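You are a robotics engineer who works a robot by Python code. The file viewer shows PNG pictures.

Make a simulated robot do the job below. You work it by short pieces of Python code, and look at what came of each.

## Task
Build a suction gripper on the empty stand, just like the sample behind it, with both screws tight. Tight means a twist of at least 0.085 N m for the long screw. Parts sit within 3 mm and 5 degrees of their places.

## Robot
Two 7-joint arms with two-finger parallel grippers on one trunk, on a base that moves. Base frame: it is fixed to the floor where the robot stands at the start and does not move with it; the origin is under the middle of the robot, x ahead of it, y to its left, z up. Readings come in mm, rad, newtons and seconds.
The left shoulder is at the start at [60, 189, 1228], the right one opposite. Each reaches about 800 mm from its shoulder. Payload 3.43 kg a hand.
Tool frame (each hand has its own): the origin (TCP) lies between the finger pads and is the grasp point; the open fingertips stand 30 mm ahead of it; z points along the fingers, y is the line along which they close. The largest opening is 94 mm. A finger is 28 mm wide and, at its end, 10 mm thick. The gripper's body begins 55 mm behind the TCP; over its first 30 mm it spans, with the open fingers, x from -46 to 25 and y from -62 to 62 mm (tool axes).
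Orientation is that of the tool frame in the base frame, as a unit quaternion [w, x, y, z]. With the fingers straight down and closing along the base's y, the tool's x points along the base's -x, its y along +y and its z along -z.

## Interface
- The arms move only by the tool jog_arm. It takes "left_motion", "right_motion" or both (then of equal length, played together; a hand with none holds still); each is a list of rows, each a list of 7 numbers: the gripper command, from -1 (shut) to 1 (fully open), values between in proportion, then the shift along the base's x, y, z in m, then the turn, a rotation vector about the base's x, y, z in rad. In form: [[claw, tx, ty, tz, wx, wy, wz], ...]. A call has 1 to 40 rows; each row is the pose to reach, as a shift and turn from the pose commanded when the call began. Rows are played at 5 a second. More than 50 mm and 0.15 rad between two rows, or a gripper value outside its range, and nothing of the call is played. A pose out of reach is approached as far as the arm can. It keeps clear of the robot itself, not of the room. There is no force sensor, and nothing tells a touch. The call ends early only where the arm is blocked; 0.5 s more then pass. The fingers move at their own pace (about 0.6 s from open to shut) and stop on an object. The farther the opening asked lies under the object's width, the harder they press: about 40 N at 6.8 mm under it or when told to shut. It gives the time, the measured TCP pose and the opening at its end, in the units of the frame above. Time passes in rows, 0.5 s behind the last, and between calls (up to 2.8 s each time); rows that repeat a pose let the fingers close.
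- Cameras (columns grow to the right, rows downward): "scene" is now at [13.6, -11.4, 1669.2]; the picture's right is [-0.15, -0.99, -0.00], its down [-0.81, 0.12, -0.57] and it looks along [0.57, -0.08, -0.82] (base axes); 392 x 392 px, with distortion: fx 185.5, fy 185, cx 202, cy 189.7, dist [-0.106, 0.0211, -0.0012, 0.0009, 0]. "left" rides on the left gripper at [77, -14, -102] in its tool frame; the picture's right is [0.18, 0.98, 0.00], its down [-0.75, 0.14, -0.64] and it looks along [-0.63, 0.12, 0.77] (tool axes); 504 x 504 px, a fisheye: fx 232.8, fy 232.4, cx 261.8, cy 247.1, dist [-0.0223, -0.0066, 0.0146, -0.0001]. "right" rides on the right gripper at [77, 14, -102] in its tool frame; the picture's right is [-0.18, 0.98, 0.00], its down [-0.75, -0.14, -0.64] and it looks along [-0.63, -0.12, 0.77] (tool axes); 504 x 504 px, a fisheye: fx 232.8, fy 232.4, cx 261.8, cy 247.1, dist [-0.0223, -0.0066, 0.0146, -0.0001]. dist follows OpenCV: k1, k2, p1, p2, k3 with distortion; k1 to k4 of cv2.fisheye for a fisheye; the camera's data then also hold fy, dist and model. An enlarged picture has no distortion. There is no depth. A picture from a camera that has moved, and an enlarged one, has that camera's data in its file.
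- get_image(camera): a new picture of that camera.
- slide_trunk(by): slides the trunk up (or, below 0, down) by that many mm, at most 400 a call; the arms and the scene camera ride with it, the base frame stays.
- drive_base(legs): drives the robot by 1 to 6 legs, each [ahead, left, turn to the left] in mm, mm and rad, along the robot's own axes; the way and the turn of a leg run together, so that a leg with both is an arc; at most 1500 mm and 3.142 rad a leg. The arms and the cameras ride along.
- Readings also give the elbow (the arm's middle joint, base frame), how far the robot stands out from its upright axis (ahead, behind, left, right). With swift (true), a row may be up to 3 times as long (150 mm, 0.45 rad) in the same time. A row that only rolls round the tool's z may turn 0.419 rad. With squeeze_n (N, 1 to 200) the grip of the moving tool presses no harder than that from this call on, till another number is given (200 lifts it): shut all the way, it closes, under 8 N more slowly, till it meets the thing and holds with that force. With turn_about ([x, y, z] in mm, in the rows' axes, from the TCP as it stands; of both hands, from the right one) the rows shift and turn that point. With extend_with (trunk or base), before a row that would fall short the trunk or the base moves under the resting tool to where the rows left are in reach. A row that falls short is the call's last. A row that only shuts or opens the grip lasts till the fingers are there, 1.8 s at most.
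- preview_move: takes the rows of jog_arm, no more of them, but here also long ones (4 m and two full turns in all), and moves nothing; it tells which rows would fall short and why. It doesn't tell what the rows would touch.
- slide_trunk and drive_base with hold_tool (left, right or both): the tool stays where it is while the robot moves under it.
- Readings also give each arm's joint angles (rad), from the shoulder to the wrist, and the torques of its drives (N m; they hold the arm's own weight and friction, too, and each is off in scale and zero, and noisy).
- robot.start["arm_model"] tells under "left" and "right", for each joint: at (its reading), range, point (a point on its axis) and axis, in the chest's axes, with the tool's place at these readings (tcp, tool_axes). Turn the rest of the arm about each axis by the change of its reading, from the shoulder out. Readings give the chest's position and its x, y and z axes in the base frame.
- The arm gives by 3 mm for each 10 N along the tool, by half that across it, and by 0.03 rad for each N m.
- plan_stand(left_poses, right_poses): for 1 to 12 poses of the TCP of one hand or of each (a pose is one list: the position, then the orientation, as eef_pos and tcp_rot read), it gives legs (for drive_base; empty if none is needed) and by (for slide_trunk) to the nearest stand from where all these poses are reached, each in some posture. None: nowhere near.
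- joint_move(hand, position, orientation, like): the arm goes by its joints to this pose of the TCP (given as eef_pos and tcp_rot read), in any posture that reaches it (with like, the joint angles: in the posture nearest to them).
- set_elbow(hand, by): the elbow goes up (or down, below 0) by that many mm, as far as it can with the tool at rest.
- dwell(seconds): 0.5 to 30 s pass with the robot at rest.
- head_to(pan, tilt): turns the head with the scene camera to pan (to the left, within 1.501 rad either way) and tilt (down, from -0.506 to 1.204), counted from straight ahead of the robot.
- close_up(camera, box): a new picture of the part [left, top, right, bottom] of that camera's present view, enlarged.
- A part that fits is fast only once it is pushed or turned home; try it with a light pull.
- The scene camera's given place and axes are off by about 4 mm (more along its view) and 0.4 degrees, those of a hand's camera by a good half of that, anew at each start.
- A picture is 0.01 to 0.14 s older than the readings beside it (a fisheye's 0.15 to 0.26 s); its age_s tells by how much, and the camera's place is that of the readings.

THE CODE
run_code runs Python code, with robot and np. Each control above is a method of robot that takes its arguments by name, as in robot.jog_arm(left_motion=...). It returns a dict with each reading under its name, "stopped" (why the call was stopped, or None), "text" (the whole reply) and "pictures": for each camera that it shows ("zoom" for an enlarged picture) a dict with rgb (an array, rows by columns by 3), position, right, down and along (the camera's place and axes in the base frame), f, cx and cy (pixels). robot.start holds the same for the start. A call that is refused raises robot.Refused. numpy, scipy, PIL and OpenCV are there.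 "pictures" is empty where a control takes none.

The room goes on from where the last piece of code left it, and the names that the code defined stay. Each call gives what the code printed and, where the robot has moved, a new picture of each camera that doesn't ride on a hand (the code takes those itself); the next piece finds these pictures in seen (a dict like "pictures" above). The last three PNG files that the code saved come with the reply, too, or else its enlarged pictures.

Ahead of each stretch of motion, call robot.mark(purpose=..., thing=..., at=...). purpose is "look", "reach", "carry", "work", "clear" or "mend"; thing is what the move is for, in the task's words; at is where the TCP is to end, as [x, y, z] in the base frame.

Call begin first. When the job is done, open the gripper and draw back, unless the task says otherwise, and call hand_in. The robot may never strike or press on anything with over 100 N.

Request:
begin()

```text
The code runs in /workdir/runs/start0.
t: 0.0
left_eef_pos: [339.7, 86.4, 1122.8]
left_tcp_rot: [0.0, 0.0, 1.0, 0.0]
left_finger_gap: 94.0
left_joint angles: [-0.347, 0.08, 0.291, 2.11, 0.0, 0.66, 0.347]
left_joint torques: [0.15, -7.69, -6.98, -2.92, 0.01, -0.02, 0.0]
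left_elbow: [156.7, 154.5, 1522.4]
right_eef_pos: [316.5, -267.4, 1074.0]
right_tcp_rot: [-0.001, 0.0, 1.0, -0.001]
right_finger_gap: 94.1
right_joint angles: [0.297, 0.169, 0.272, 2.286, 0.0, 0.414, -0.297]
right_joint torques: [-0.94, -7.27, -5.62, -2.8, 0.07, -0.1, 0.14]
right_elbow: [178.4, -224.9, 1513.0]
trunk travel left (down, up): [-800.0, 190.0]
robot x, y, heading: [-2.0, 2.1, -0.0]
stands out: [391.0, 253.0, 272.0, 329.0]
chest position: [0.1, -0.8, 1228.7]
chest axes: [[1.0, 0.0, -0.0009], [0.0, 1.0, 0.0005], [0.0009, -0.0005, 1.0]]
head pan, tilt: [-0.147, 0.958]
at 0 s; pictures: scene
```

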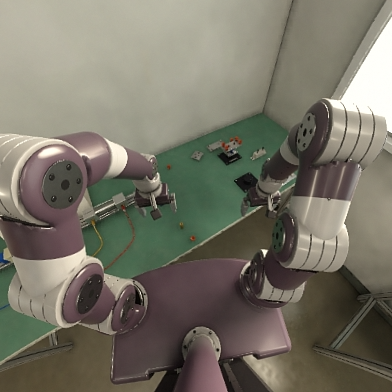

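```python
import numpy as np, cv2
from PIL import Image
print(robot.start.keys())
print(robot.start['text'])
print(robot.start['arm_model'])
p=robot.start['pictures']['scene']
print({k:v for k,v in p.items() if k!='rgb'})
r=robot.close_up(camera='scene', box=[180,120,290,230])
print(r['text'])
print({k:v for k,v in r['pictures']['zoom'].items() if k!='rgb'}, r['pictures']['zoom']['rgb'].shape)
Image.fromarray(r['pictures']['zoom']['rgb']).save('a.png')
l=robot.get_image(camera='left'); rr=robot.get_image(camera='right')
print(l['text'])
Image.fromarray(l['pictures']['left']['rgb']).save('l.png')
Image.fromarray(rr['pictures']['right']['rgb']).save('r.png')
```

```text
dict_keys(['stopped', 'text', 't', 'left_eef_pos', 'left_tcp_rot', 'left_finger_gap', 'left_joint angles', 'left_joint torques', 'left_elbow', 'right_eef_pos', 'right_tcp_rot', 'right_finger_gap', 'right_joint angles', 'right_joint torques', 'right_elbow', 'trunk travel left (down, up)', 'robot x, y, heading', 'stands out', 'chest position', 'chest axes', 'head pan, tilt', 'pictures', 'arm_model'])
t: 0.0
left_eef_pos: [339.7, 86.4, 1122.8]
left_tcp_rot: [0.0, 0.0, 1.0, 0.0]
left_finger_gap: 94.0
left_joint angles: [-0.347, 0.08, 0.291, 2.11, 0.0, 0.66, 0.347]
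left_joint torques: [0.15, -7.69, -6.98, -2.92, 0.01, -0.02, 0.0]
left_elbow: [156.7, 154.5, 1522.4]
right_eef_pos: [316.5, -267.4, 1074.0]
right_tcp_rot: [-0.001, 0.0, 1.0, -0.001]
right_finger_gap: 94.1
right_joint angles: [0.297, 0.169, 0.272, 2.286, 0.0, 0.414, -0.297]
right_joint torques: [-0.94, -7.27, -5.62, -2.8, 0.07, -0.1, 0.14]
right_elbow: [178.4, -224.9, 1513.0]
trunk travel left (down, up): [-800.0, 190.0]
robot x, y, heading: [-2.0, 2.1, -0.0]
stands out: [391.0, 253.0, 272.0, 329.0]
chest position: [0.1, -0.8, 1228.7]
chest axes: [[1.0, 0.0, -0.0009], [0.0, 1.0, 0.0005], [0.0009, -0.0005, 1.0]]
head pan, tilt: [-0.147, 0.958]
{'left': {'at': [-0.34802, 0.07994, 0.29077, 2.11028, 0.0, 0.66043, 0.34784], 'range': [[-2.25147, 2.25147], [-0.31416, 2.70526], [-0.45379, 1.65806], [0.03491, 2.56563], [-2.86234, 2.86234], [-2.00713, 0.95993], [-3.00197, 3.00197]], 'point': [[59.0, 189.4, -99.6], [58.9, 189.4, 0.4], [70.6, 185.2, 158.6], [155.0, 154.6, 294.1], [230.7, 127.1, 247.2], [336.9, 88.6, 102.0], [337.0, 88.5, 32.0]], 'axis': [[-0.0009, 0.0005, 1.0], [0.341, 0.9401, -0.0001], [0.341, 0.9401, -0.0001], [0.341, 0.9401, -0.0001], [-0.5775, 0.2096, 0.789], [0.341, 0.9401, -0.0002], [-0.0011, 0.0006, 1.0]], 'slides': [False, False, False, False, False, False, False], 'tcp': [337.1, 88.4, -103.0], 'tool_axes': [[-1.0, 0.0001, -0.0011], [0.0001, 1.0, -0.0006], [0.0011, -0.0006, -1.0]]}, 'right': {'at': [0.29583, 0.17, 0.27192, 2.28621, -0.00017, 0.41347, -0.29583], 'range': [[-2.25147, 2.25147], [-0.31416, 2.70526], [-0.45379, 1.65806], [0.03491, 2.56563], [-2.86234, 2.86234], [-2.00713, 0.95993], [-3.00197, 3.00197]], 'point': [[59.0, -188.3, -99.5], [58.9, -188.3, 0.5], [84.4, -196.0, 157.0], [179.2, -224.9, 285.8], [242.9, -244.3, 220.6], [313.8, -265.9, 52.2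], [313.8, -266.0, -17.8]], 'axis': [[0.0009, -0.0005, -1.0], [0.2916, 0.9565, -0.0002], [0.2916, 0.9565, -0.0002], [0.2916, 0.9565, -0.0002], [0.3851, -0.1176, -0.9153], [0.2914, 0.9566, -0.0002], [0.0009, -0.0005, -1.0]], 'slides': [False, False, False, False, False, False, False], 'tcp': [313.9, -266.0, -152.8], 'tool_axes': [[-1.0, -0.0002, -0.0009], [-0.0002, 1.0, -0.0005], [0.0009, -0.0005, -1.0]]}}
{'position': array([  13.6,  -11.4, 1669.2]), 'right': array([-1.460e-01, -9.893e-01, -3.000e-04]), 'down': array([-0.8104,  0.1198, -0.5736]), 'along': array([ 0.5674, -0.0835, -0.8192]), 'f': 185.5, 'cx': 202.0, 'cy': 189.7, 'fy': 185.0, 'dist': array([-0.106 ,  0.0211, -0.0012,  0.0009,  0.    ]), 'model': 'radial', 'age_s': 0.055}
3.43 times; it has an f, cx and cy of its own
{'position': array([  13.6,  -11.4, 1669.2]), 'right': array([-1.460e-01, -9.893e-01, -3.000e-04]), 'down': array([-0.8104,  0.1198, -0.5736]), 'along': array([ 0.5674, -0.0835, -0.8192]), 'f': 636.8, 'cx': 77.7, 'cy': 248.8, 'age_s': 0.055} (392, 392, 3)
taken
at 0 s; pictures: a.png, l.png, r.png
```

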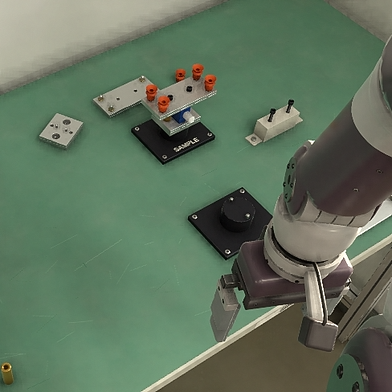

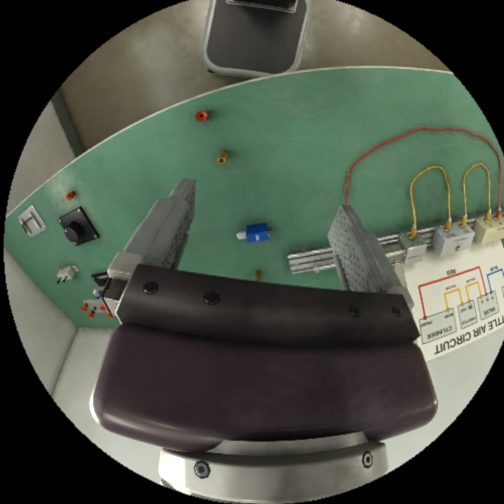

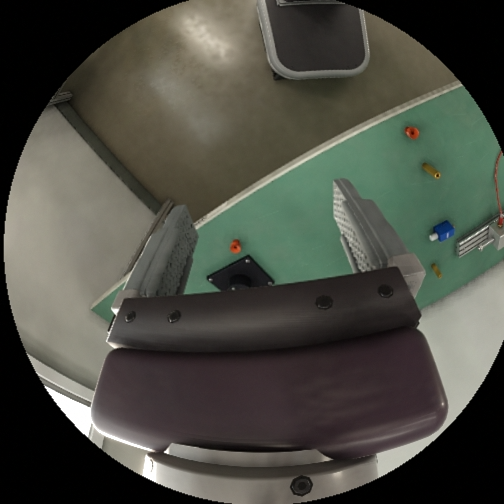

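```python
def zoom(cam, box, name=None, up=2):
    r=robot.close_up(camera=cam, box=box)
    p=r['pictures']['zoom']
    if name:
        im=Image.fromarray(p['rgb']); im=im.resize((im.width*up,im.height*up),Image.BICUBIC); im.save(name)
    return p
z1=zoom('scene',[200,128,256,184],'a.png')
z2=zoom('scene',[150,140,215,205],'b.png')
z3=zoom('scene',[145,190,215,260],'c.png')
print(z1['f'],z2['f'],z3['f'])
```

```text
1268.1 1098.6 1006.9
at 0 s; pictures: a.png, b.png, c.png
```

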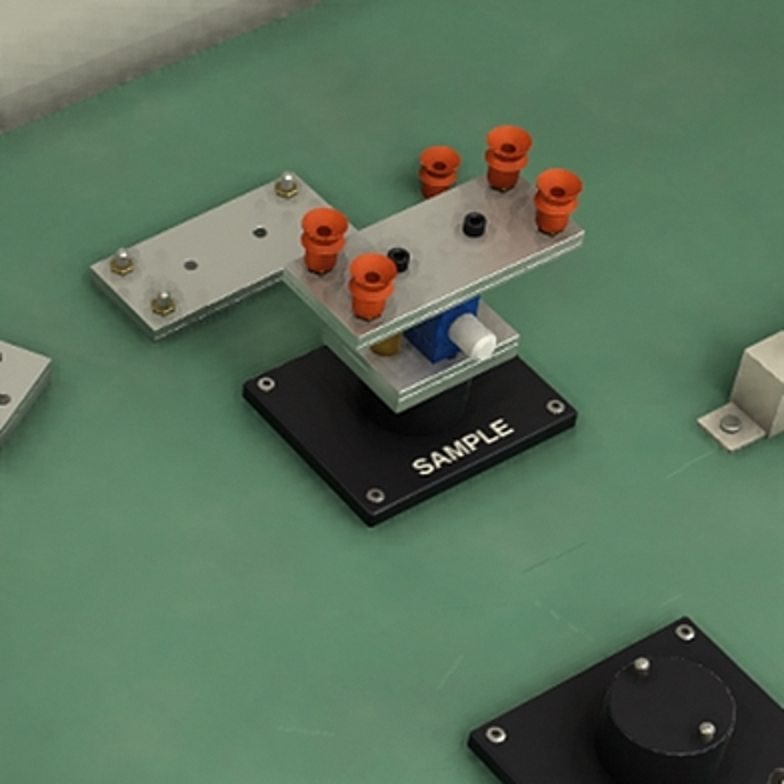

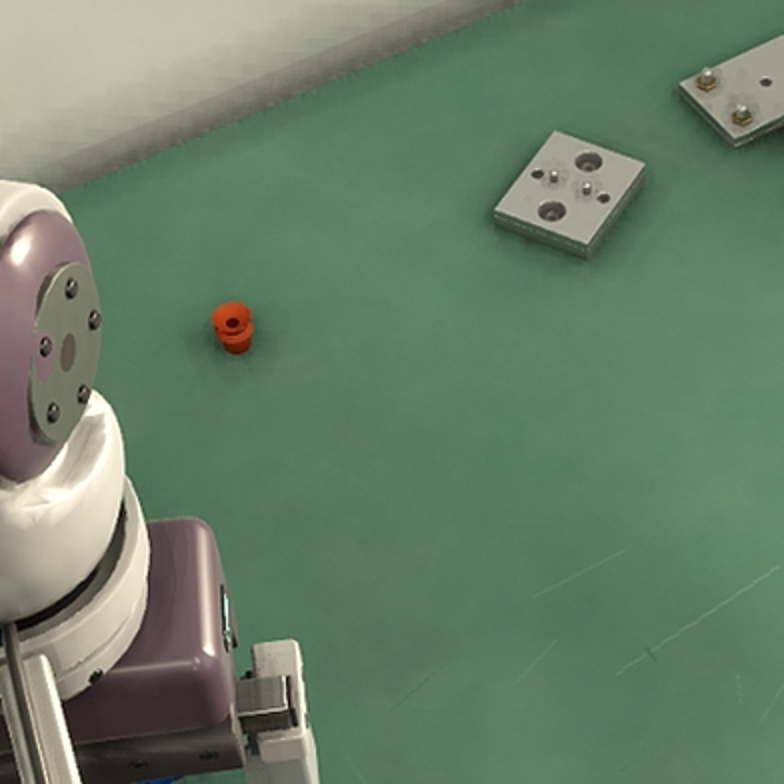

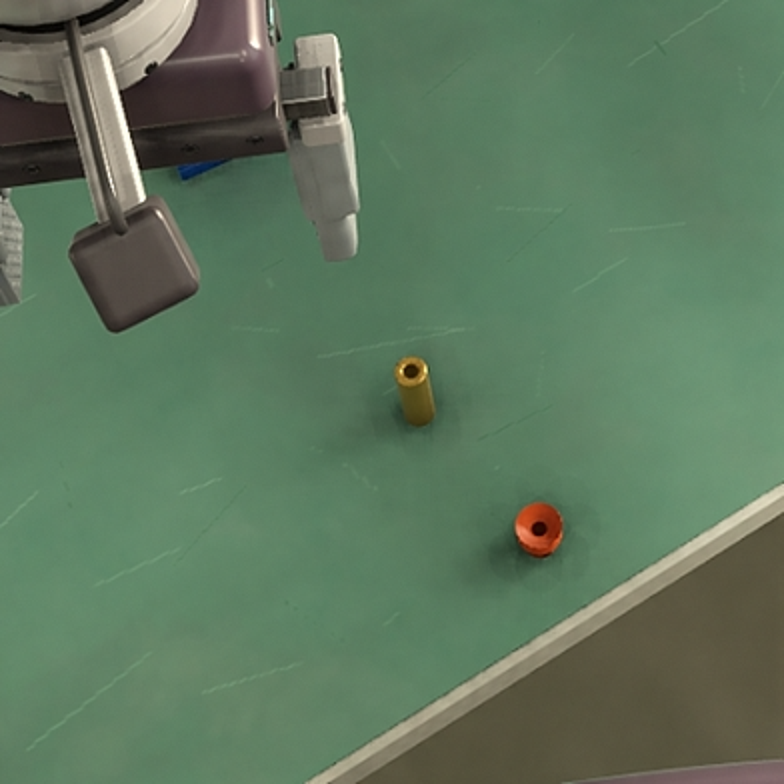

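```python
z4=zoom('scene',[236,135,276,175],'a.png')
z5=zoom('left',[10,180,130,330],'b.png')
z6=zoom('left',[180,190,320,310],'c.png')
print(z4['f'],z5['f'],z6['f'])
```

```text
1743.9 117.5 786.2
at 0 s; pictures: a.png, b.png, c.png
```

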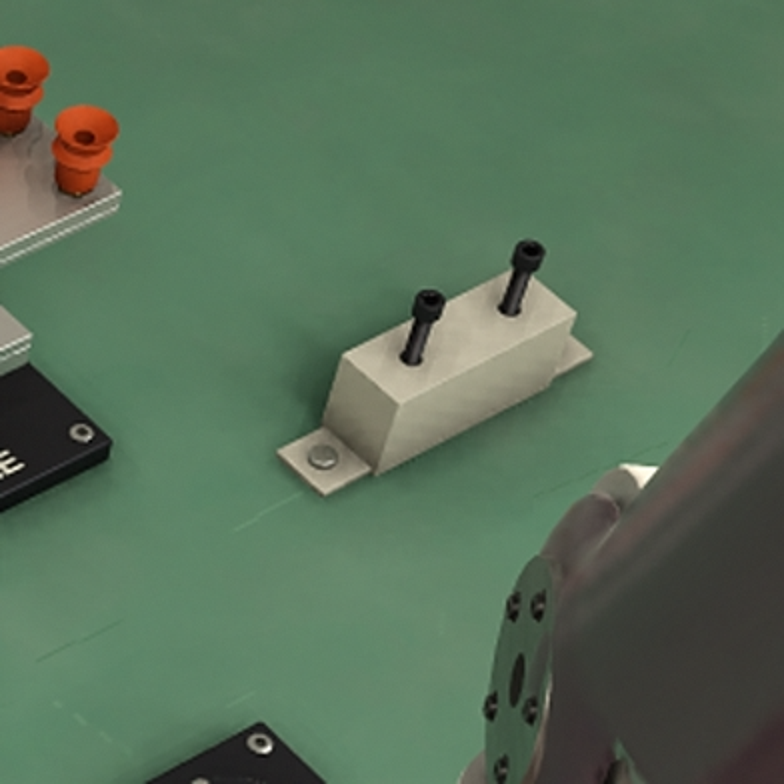

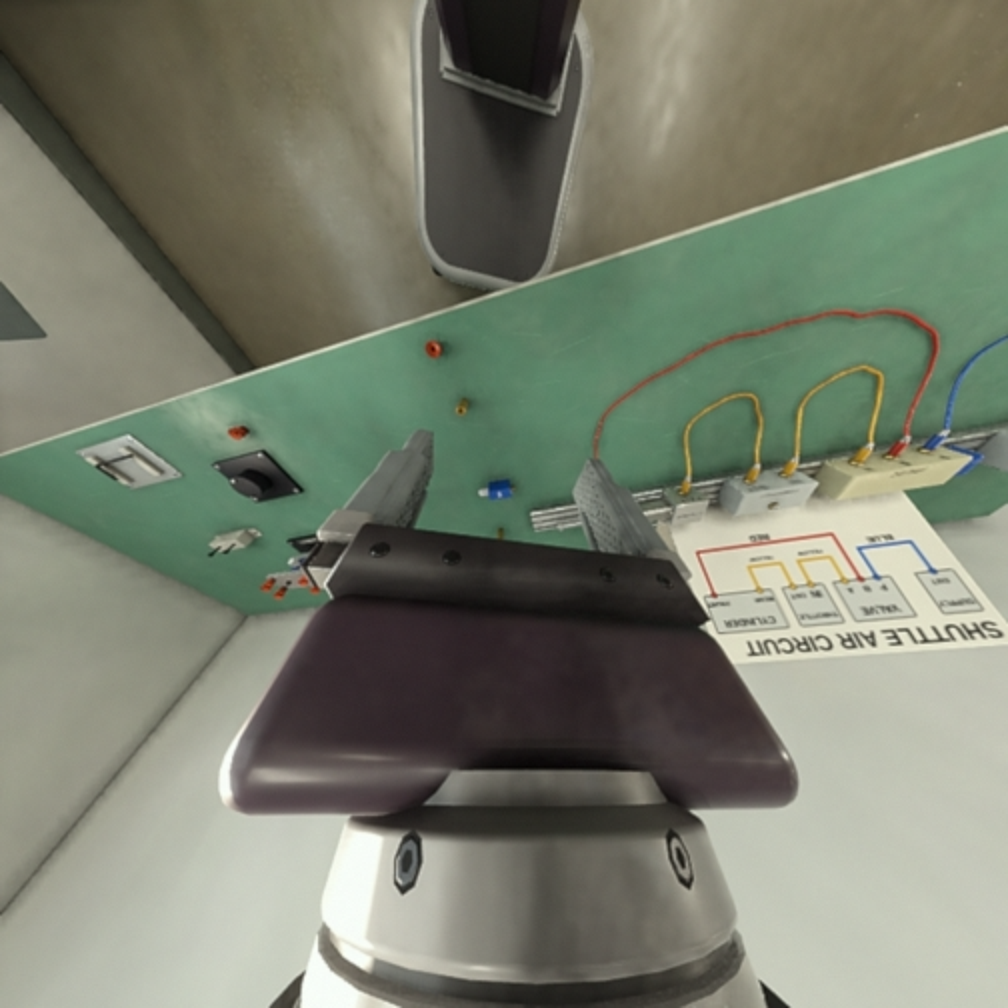

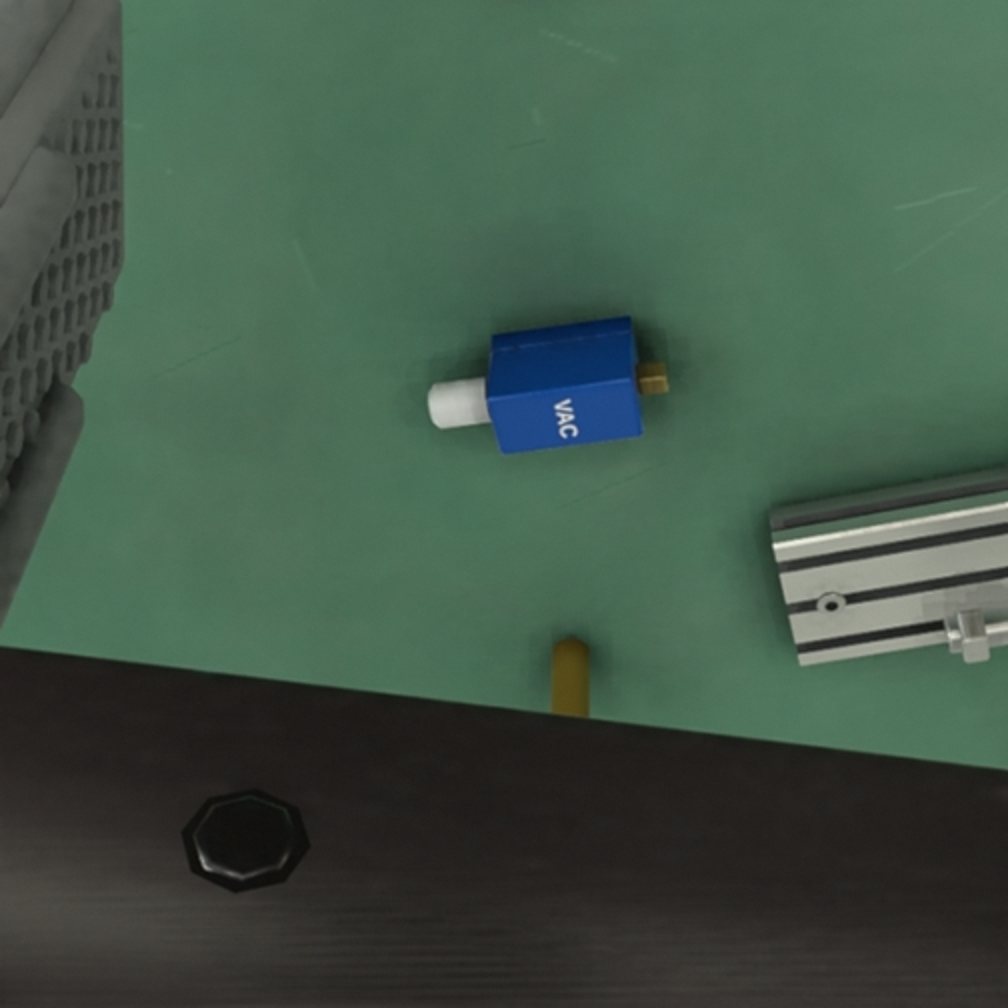

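```python
z7=zoom('scene',[0,100,200,300],'a.png')
z8=zoom('scene',[212,130,246,164],'b.png')
z9=zoom('right',[360,100,500,300],'c.png')
print(z7['f'],z8['f'],z9['f'])
```

```text
314.3 2078.2 198.9
at 0 s; pictures: a.png, b.png, c.png
```

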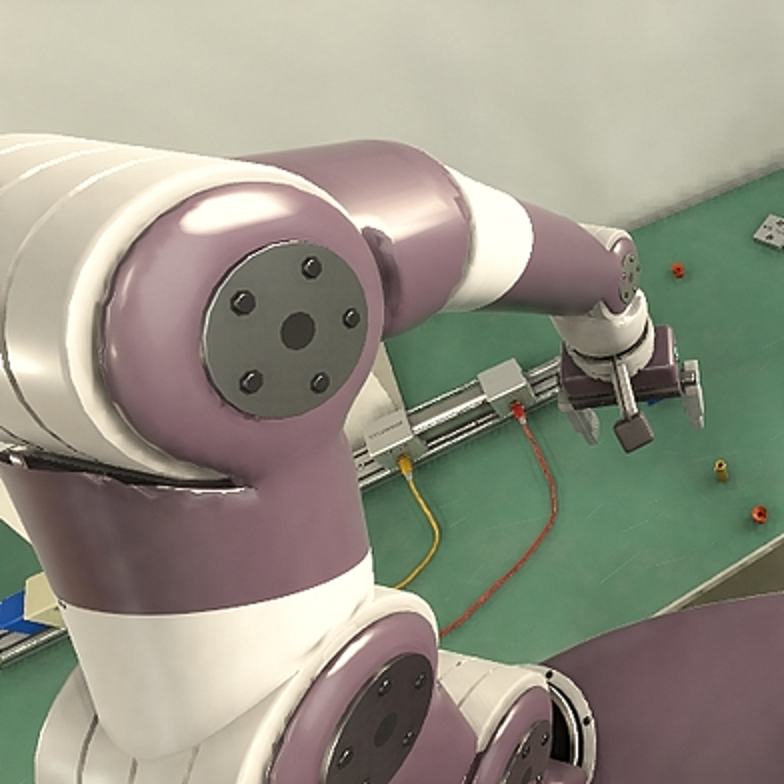

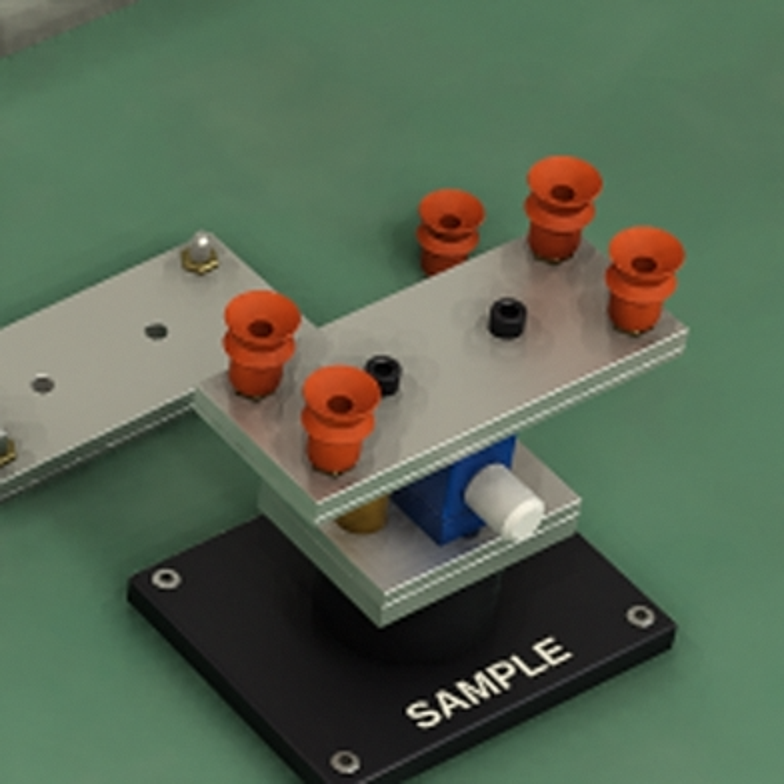

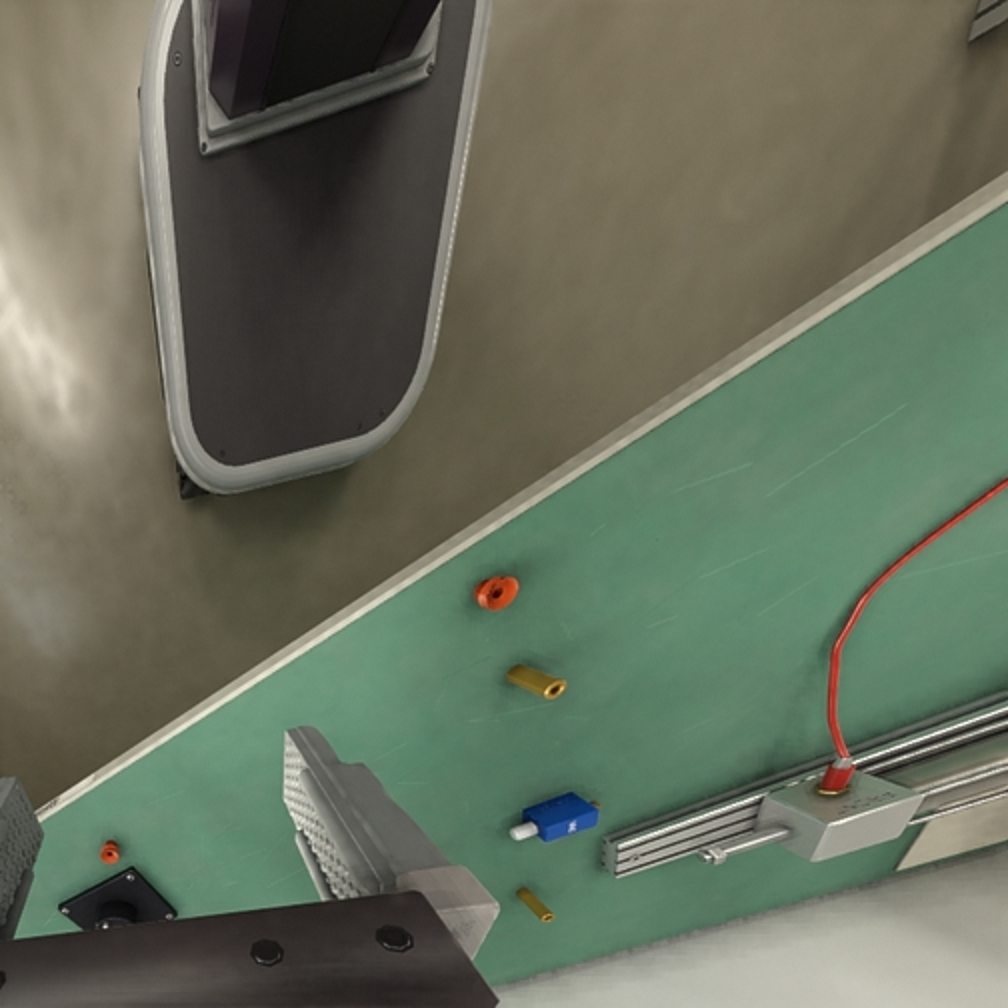

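```python
z10=zoom('left',[14,200,52,240],'a.png')
z11=zoom('left',[50,185,105,250],'b.png')
z12=zoom('right',[195,225,285,300],'c.png')
for z in (z10,z11,z12): print({k:v for k,v in z.items() if k!='rgb'})
```

```text
{'position': array([ 263.3,   73.6, 1227.1]), 'right': array([-1.828e-01,  9.831e-01, -4.000e-04]), 'down': array([0.7542, 0.1405, 0.6415]), 'along': array([ 0.6306,  0.117 , -0.7672]), 'f': 825.4, 'cx': 1576.6, 'cy': 420.2, 'age_s': 0.228}
{'position': array([ 263.3,   73.6, 1227.1]), 'right': array([-1.828e-01,  9.831e-01, -4.000e-04]), 'down': array([0.7542, 0.1405, 0.6415]), 'along': array([ 0.6306,  0.117 , -0.7672]), 'f': 887.8, 'cx': 1222.8, 'cy': 423.4, 'age_s': 0.228}
{'position': array([ 238.9, -253.4, 1176.2]), 'right': array([1.855e-01, 9.826e-01, 2.000e-04]), 'down': array([ 0.7542, -0.1426,  0.641 ]), 'along': array([ 0.6299, -0.1188, -0.7676]), 'f': 1249.1, 'cx': 376.2, 'cy': 163.7, 'age_s': 0.212}
at 0 s; pictures: a.png, b.png, c.png
```

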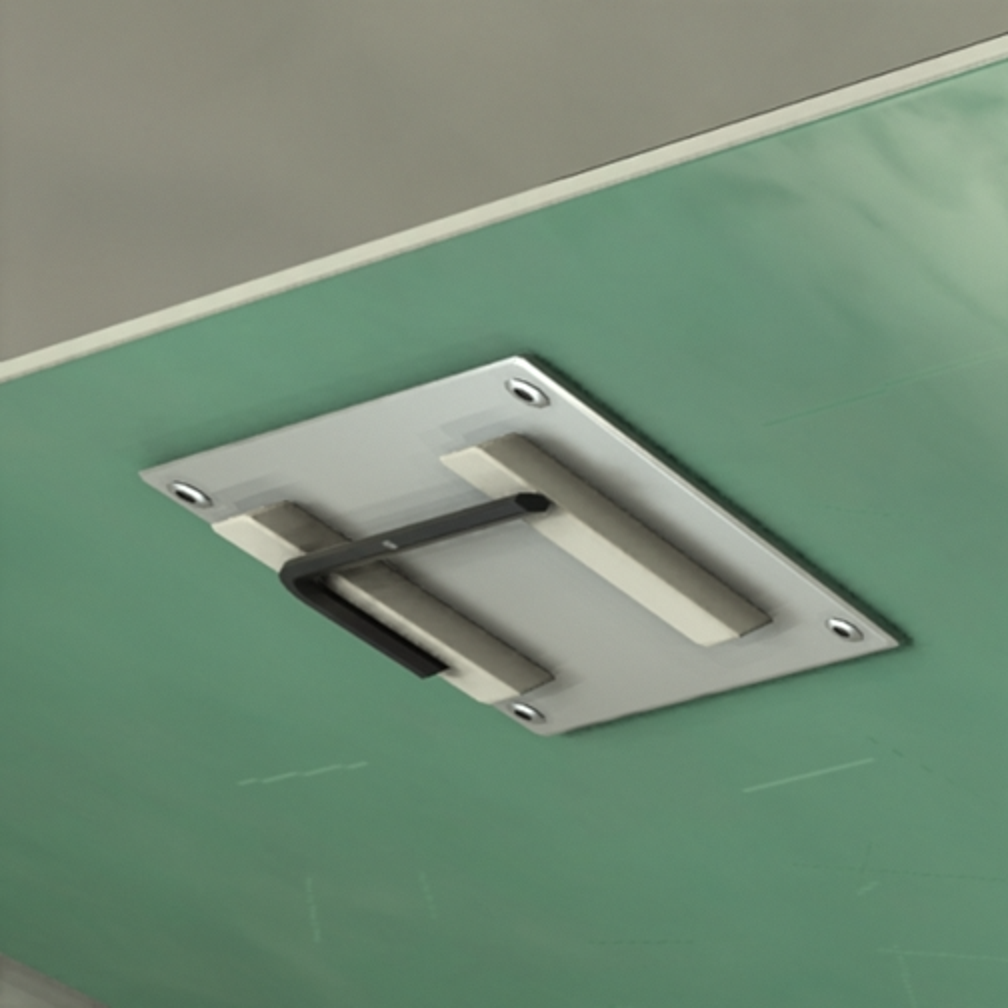

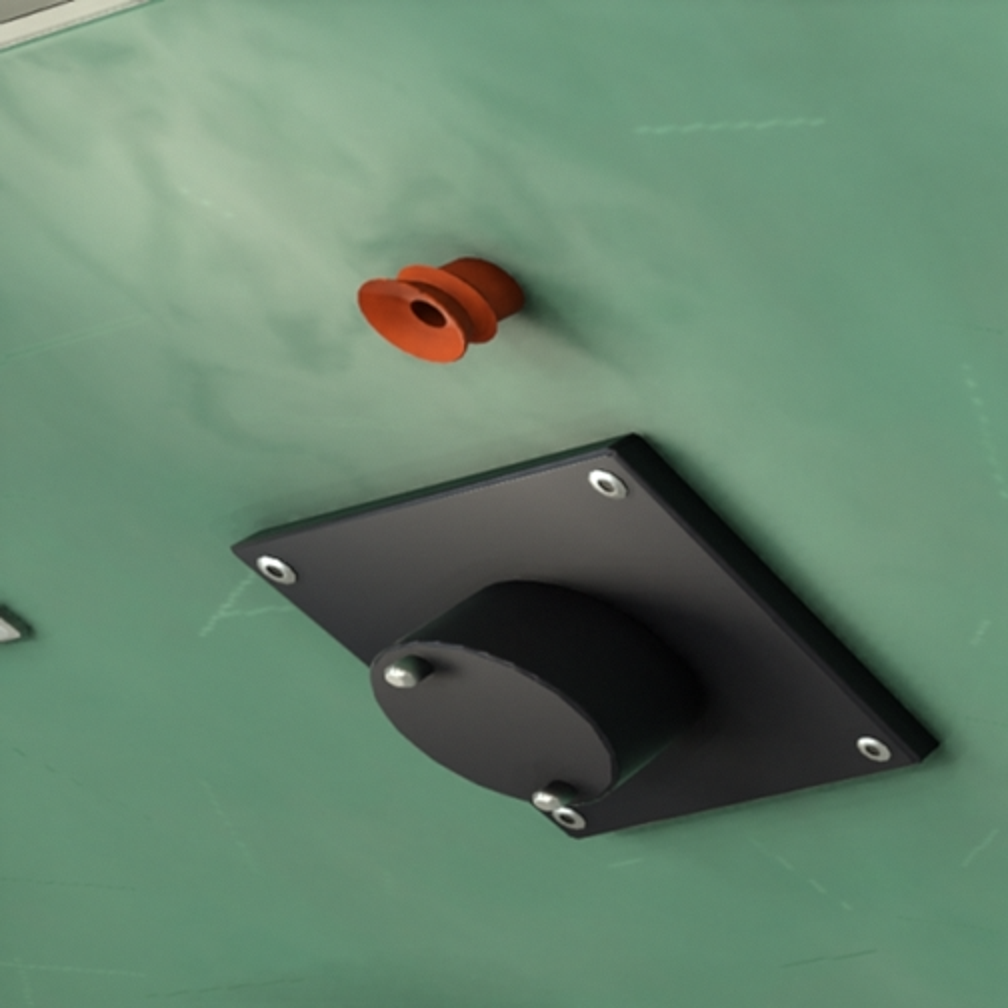

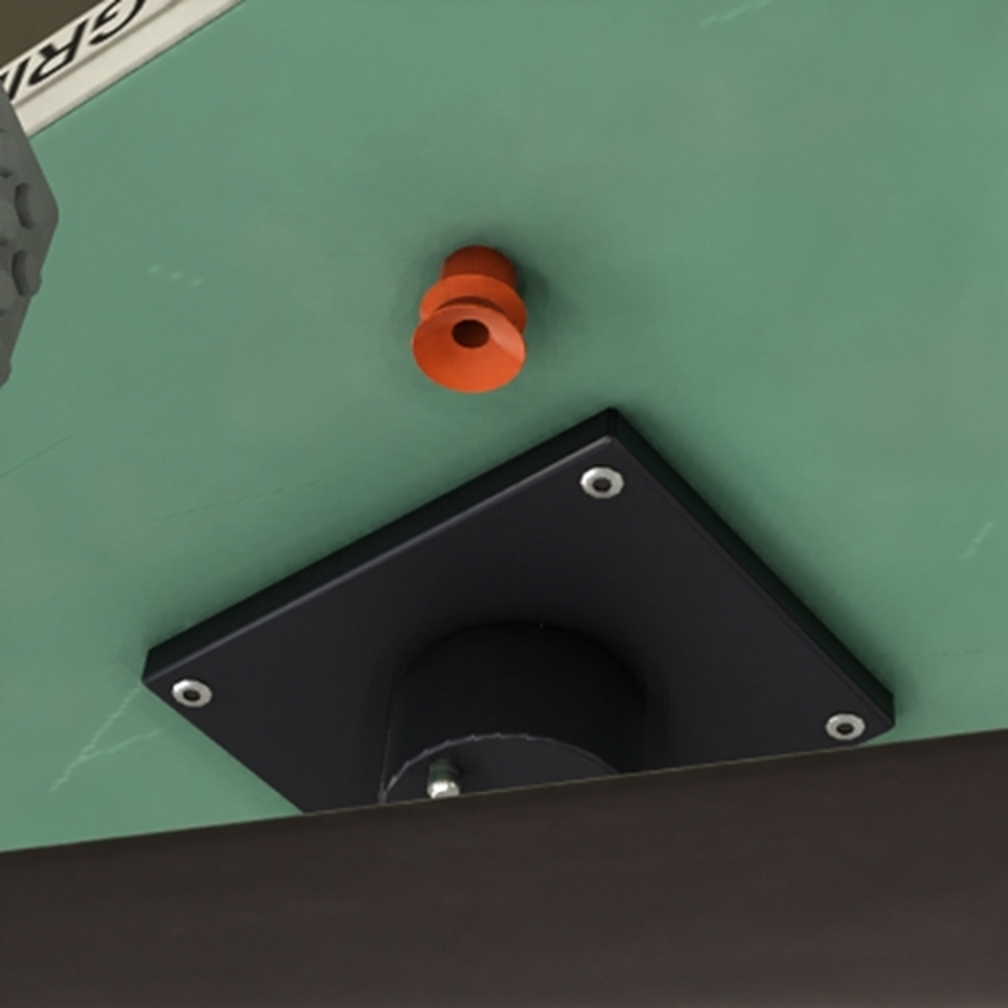

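```python
def ray(p,u,v,up=2):
    u=(u+0.5)/up-0.5; v=(v+0.5)/up-0.5
    d=p['along']+p['right']*(u-p['cx'])/p['f']+p['down']*(v-p['cy'])/p.get('fy',p['f'])
    return np.array(p['position'],float), d/np.linalg.norm(d)
def tri(*rays):
    A=np.zeros((3,3));b=np.zeros(3)
    for o,d in rays:
        M=np.eye(3)-np.outer(d,d);A+=M;b+=M@o
    x=np.linalg.solve(A,b)
    return x,[round(float(np.linalg.norm(np.cross(x-o,d))),2) for o,d in rays]
def onz(p,u,v,z,up=2):
    o,d=ray(p,u,v,up); return o+d*(z-o[2])/d[2]
def proj(p,X,up=2):
    X=np.array(X,float)-p['position']
    u=p['cx']+p['f']*(X@p['right'])/(X@p['along']); v=p['cy']+p['f']*(X@p['down'])/(X@p['along'])
    return np.array([(u+0.5)*up-0.5,(v+0.5)*up-0.5]).T
np.set_printoptions(precision=1,suppress=True)
print('cup top',tri(ray(z11,413,320),ray(z12,469,348)))
print('s1',tri(ray(z11,607,484),ray(z12,601,482)))
print('s2',tri(ray(z11,276,570),ray(z12,191,692)))
print('s3',tri(ray(z11,873,748),ray(z12,845,726),ray(z1,496,735)))
print('s4',tri(ray(z11,567,818),ray(z1,686,632)))
print('pin near',tri(ray(z11,400,674),ray(z12,443,788),ray(z1,707,729)))
print('pin far',tri(ray(z11,545,799),ray(z1,642,664)))
print('corner bot',tri(ray(z11,636,434),ray(z12,614,408)))
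print('spacer top',tri(ray(z9,554,688),ray(z3,411,371),ray(z5,460,409)))
print('cup top',tri(ray(z9,497,593),ray(z3,539,526),ray(z5,433,349)))
```

```text
cup top (array([ 515.8, -357.6,  833.7]), [0.54, 0.54])
s1 (array([ 562.2, -344.4,  823. ]), [0.49, 0.49])
s2 (array([ 607. , -443.4,  821.5]), [0.59, 0.59])
s3 (array([ 636.5, -305.5,  825.7]), [1.63, 3.36, 4.49])
s4 (array([ 670.2, -391.7,  836.1]), [1.04, 1.04])
pin near (array([ 599.9, -378.6,  861.5]), [1.41, 3.93, 4.54])
pin far (array([ 628.9, -353.4,  870.5]), [0.67, 0.67])
corner bot (array([ 551.9, -339.9,  813.9]), [0.6, 0.6])
spacer top (array([392.5,  30.8, 859.6]), [0.6, 2.1, 1.74])
cup top (array([325.3, -15.6, 832.7]), [0.88, 1.64, 1.27])
at 0 s; pictures: none, as the robot has not moved
```

```python
ZT=812
za=zoom('scene',[185,143,211,169],'a.png')
zb=zoom('scene',[200,130,230,160],'b.png')
zc=zoom('scene',[230,168,260,198],'c.png')
print('edge',onz(z3,330,784,ZT),onz(z3,784,508,ZT),onz(z9,50,815,ZT),onz(z9,1008,180,ZT), onz(z10,0,365,ZT), onz(z10,1008,35,ZT))
print('wall',onz(z2,80,185,ZT),onz(z2,520,2,ZT),onz(z1,0,130,ZT),onz(z1,320,2,ZT))
print('vac',onz(z6,567,420,ZT+30), onz(z9,570,825,ZT+30))
print('spacer2',onz(z6,571,650,ZT), onz(z9,523,892,ZT))
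print('cupB',onz(z2,232,318,ZT+22))
print('adapter',onz(z2,570,187,ZT+10))
print('long',onz(z1,225,249,ZT+8))
print('cupC',onz(z1,439,160,ZT+22))
print('screws',onz(z4,412,358,ZT+35),onz(z4,510,310,ZT+35))
print('key',onz(z10,533,502,ZT+16),onz(z10,285,575,ZT+16),onz(z10,435,672,ZT+16))
print('sample',onz(z1,266,383,ZT+9),onz(z1,375,495,ZT+9),onz(z1,555,406,ZT+9))
print('stand',onz(z1,496,735,ZT+9),onz(z1,686,632,ZT+9))
```

```text
edge [238.   83.1 812. ] [ 325.7 -122.   812. ] [ 462.1 -413.5  812. ] [190. 185. 812.] [ 595.9 -712.5  812. ] [ 455.5 -399.   812. ]
wall [926.4 158.  812. ] [1041.6  -98.8  812. ] [1067.3 -150.9  812. ] [1146.9 -337.   812. ]
vac [556.8 119.3 842. ] [555.3 123.2 842. ]
spacer2 [687.4 143.2 812. ] [690.8 147.5 812. ]
cupB [795.3  77.4 834. ]
adapter [ 875.4 -106.7  822. ]
long [ 952.5 -246.7  820. ]
cupC [ 985.5 -360.7  834. ]
screws [ 815.1 -485.9  847. ] [ 832.5 -526.1  847. ]
key [ 603.6 -580.7  828. ] [ 642.6 -667.   828. ] [ 673.1 -653.7  828. ]
sample [ 857.5 -247.9  821. ] [ 779.9 -282.7  821. ] [ 822.9 -378.4  821. ]
stand [ 637.5 -302.5  821. ] [ 680.7 -398.7  821. ]
at 0 s; pictures: a.png, b.png, c.png
```

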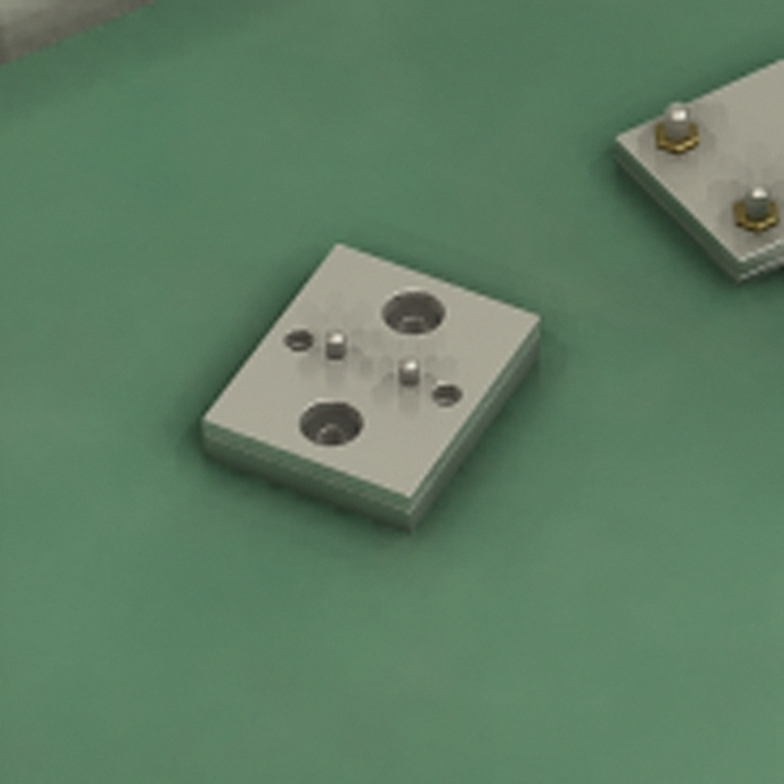

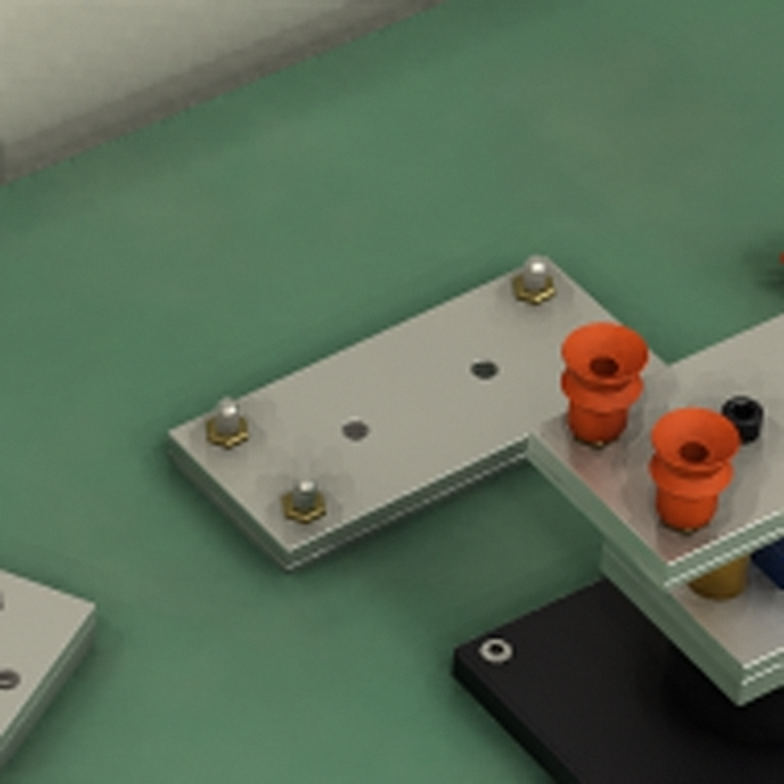

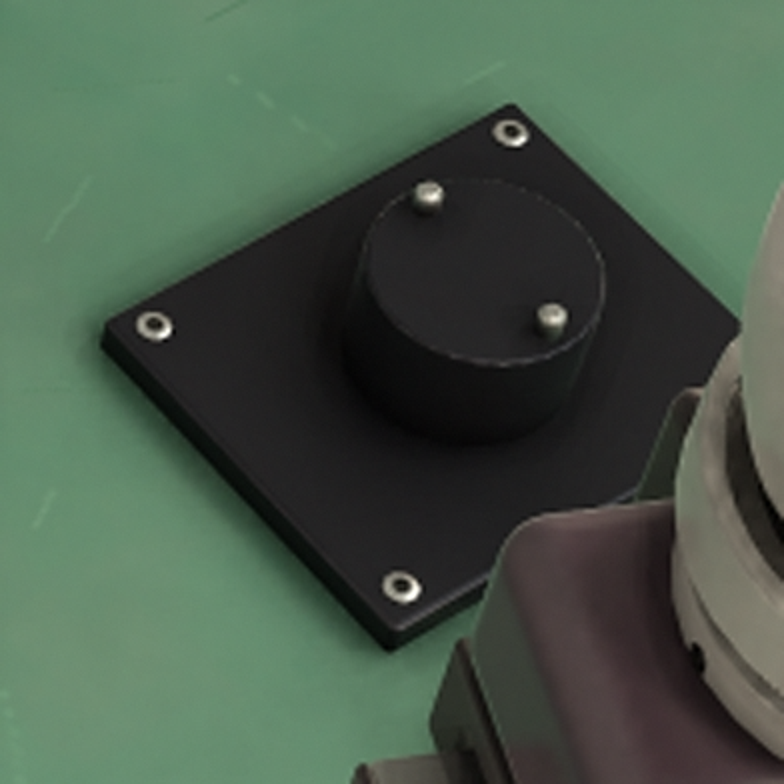

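```python
print(tri(ray(z5,443,70),ray(z9,205,150)))
print(tri(ray(z5,557,114),ray(z9,433,69)))
q1=zoom('left',[170,0,340,130],'a.png')
q2=zoom('scene',[230,150,392,392],'b.png')
q3=zoom('right',[40,60,240,260],'c.png')
th=0.422
A=np.array([np.cos(th),np.sin(th),0]);L=np.array([-np.sin(th),np.cos(th),0]);Z=np.array([0,0,1.])
def B(a,l,z): return a*A+l*L+z*Z
def toB(X): X=np.array(X); return np.array([X@A,X@L,X[2]])
from scipy.spatial.transform import Rotation as Rot
def Rdown(yaw): return Rot.from_euler('z',yaw)*Rot.from_quat([0,1,0,0])
def wq(R): x,y,z,w=R.as_quat(); return [w,x,y,z]
def Rq(q): return Rot.from_quat([q[1],q[2],q[3],q[0]])
def pose(a,l,z,yaw=0): return [float(x) for x in list(B(a,l,z))+wq(Rdown(th+yaw))]
for lp,rp in [([pose(757,-256,845),pose(688,-150,860),pose(290,-147,845),pose(414,-593,930)],[pose(754,-456,845),pose(767,-616,845),pose(750,-733,845),pose(414,-593,930),pose(543,-821,900)]),
              ([pose(754,-456,845),pose(757,-256,845),pose(688,-150,860),pose(290,-147,845),pose(414,-593,930)],[pose(767,-616,845),pose(750,-733,845),pose(414,-593,930),pose(543,-821,900)])]:
    try:
        r=robot.plan_stand(left_poses=lp,right_poses=rp); print(r['text'])
    except Exception as e: print(e)
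```

```text
(array([ -96.4, -127.2,  242.1]), [1.0, 1.0])
(array([-87.7, 129.1, 260.4]), [1.33, 1.33])
legs: None
by: None
legs: None
by: None
at 0 s; pictures: scene, a.png, b.png, c.png
```

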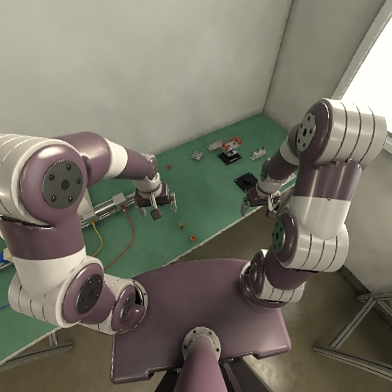

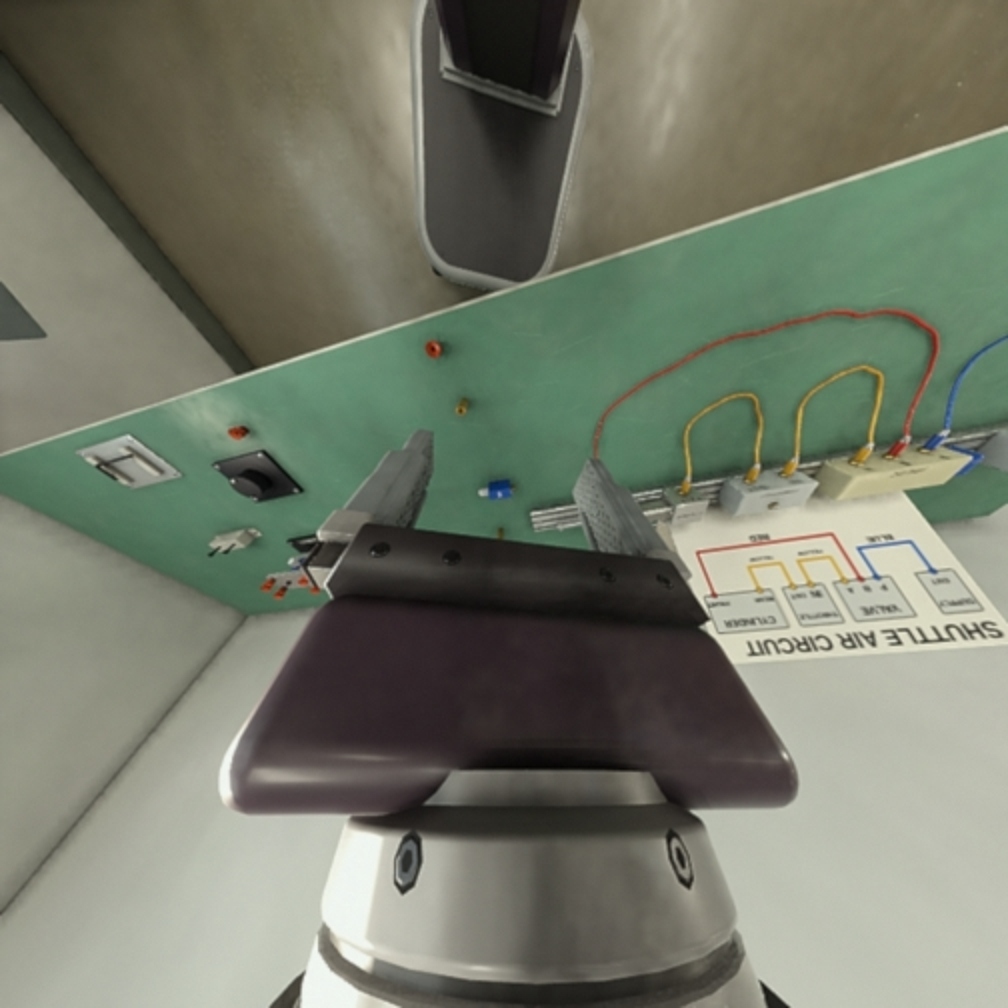

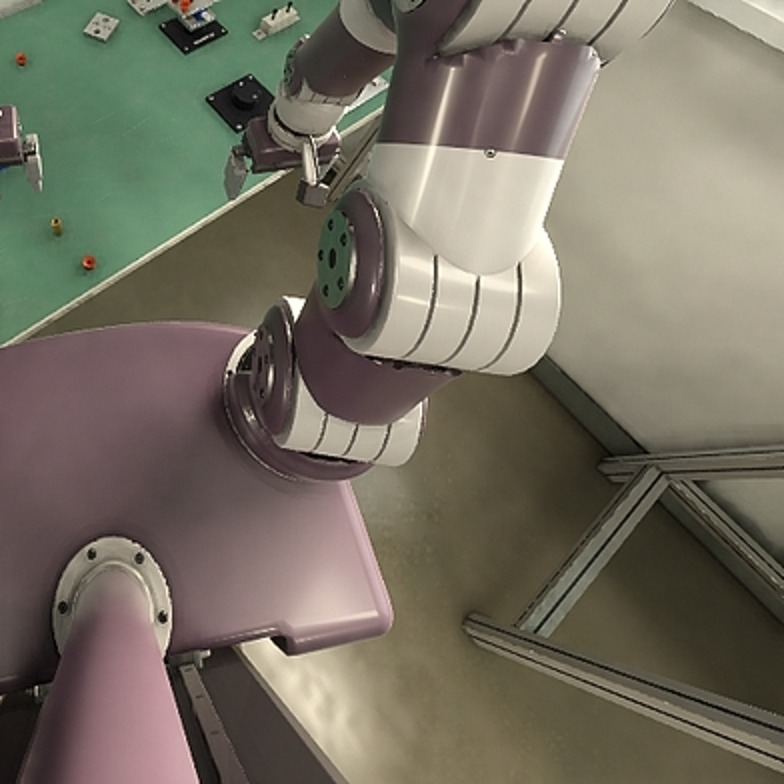

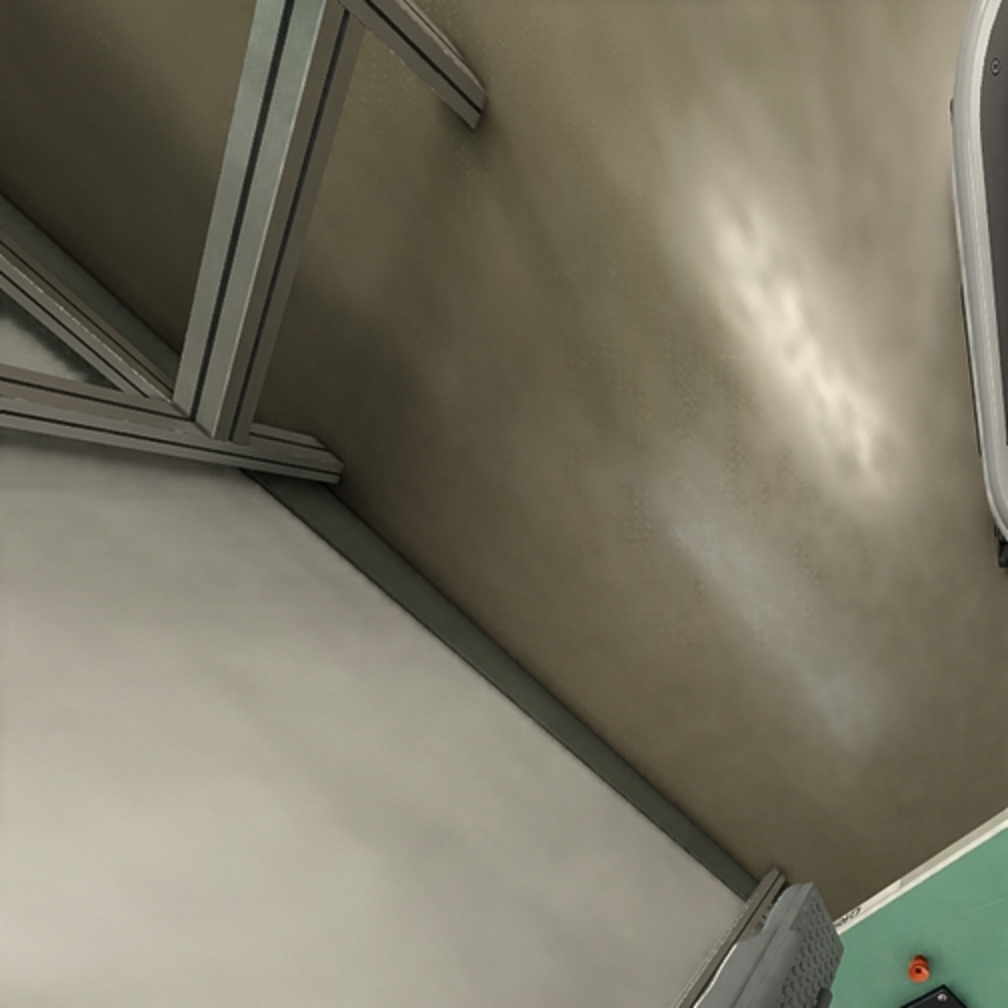

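```python
print('side table leg',toB(onz(q2,467,625,0)),toB(onz(q3,478,127,0)),toB(onz(q2,603,468,0)),toB(onz(q3,340,478,0)))
print('bench leg',toB(onz(q3,780,872,0)))
print('base front',onz(z9,290,480,250),onz(z9,160,380,250),onz(z9,435,340,250))
def ps(lp,rp):
    kw={}
    if lp: kw['left_poses']=lp
    if rp: kw['right_poses']=rp
    try:
        r=robot.plan_stand(**kw); print(r['text'].replace('\n',' '))
        if r['legs']:
            x,y,h=0,0,0
            for a,l,t in r['legs']:
                if abs(t)>1e-6:
                    dx=(a*np.sin(t)-l*(1-np.cos(t)))/t; dy=(a*(1-np.cos(t))+l*np.sin(t))/t
                else: dx,dy=a,l
                x+=dx*np.cos(h)-dy*np.sin(h); y+=dx*np.sin(h)+dy*np.cos(h); h+=t
            print('  ->',toB([x,y,0]),h-th)
    except Exception as e: print(e)
ps(None,[pose(767,-616,845)])
ps(None,[pose(767,-616,845),pose(750,-733,845),pose(414,-593,930),pose(543,-821,900)])
ps([pose(754,-456,845),pose(414,-593,930)],[pose(767,-616,845),pose(750,-733,845),pose(414,-593,930),pose(543,-821,900)])
ps([pose(757,-256,845),pose(688,-150,860),pose(290,-147,845),pose(414,-593,930)],None)
ps([pose(757,-256,845),pose(688,-150,860),pose(414,-593,930)],[pose(767,-616,845),pose(750,-733,845),pose(414,-593,930),pose(543,-821,900)])
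```

```text
side table leg [-649.5 -569.     0. ] [-646.7 -593.     0. ] [ -650.3 -1138.9    -0. ] [ -652.7 -1157.2     0. ]
bench leg [  308.3 -1128.2     0. ]
base front [228.8 -17.8 250. ] [  78.4 -215.3  250. ] [115.3 186.1 250. ]
legs: [[375.0, -75.0, 0.0], [0.0, 0.0, 0.524]] by: 0.0
  -> [ 311.4 -222.     0. ] 0.10200000000000004
legs: [[375.0, -75.0, 0.0], [0.0, 0.0, 0.524]] by: -100.0
  -> [ 311.4 -222.     0. ] 0.10200000000000004
legs: [[375.0, -225.0, 0.0]] by: -100.0
  -> [ 249.9 -358.9    0. ] -0.422
legs: [[375.0, -225.0, 0.0]] by: 100.0
  -> [ 249.9 -358.9    0. ] -0.422
legs: [[375.0, -225.0, 0.0]] by: -100.0
  -> [ 249.9 -358.9    0. ] -0.422
at 0 s; pictures: scene
```

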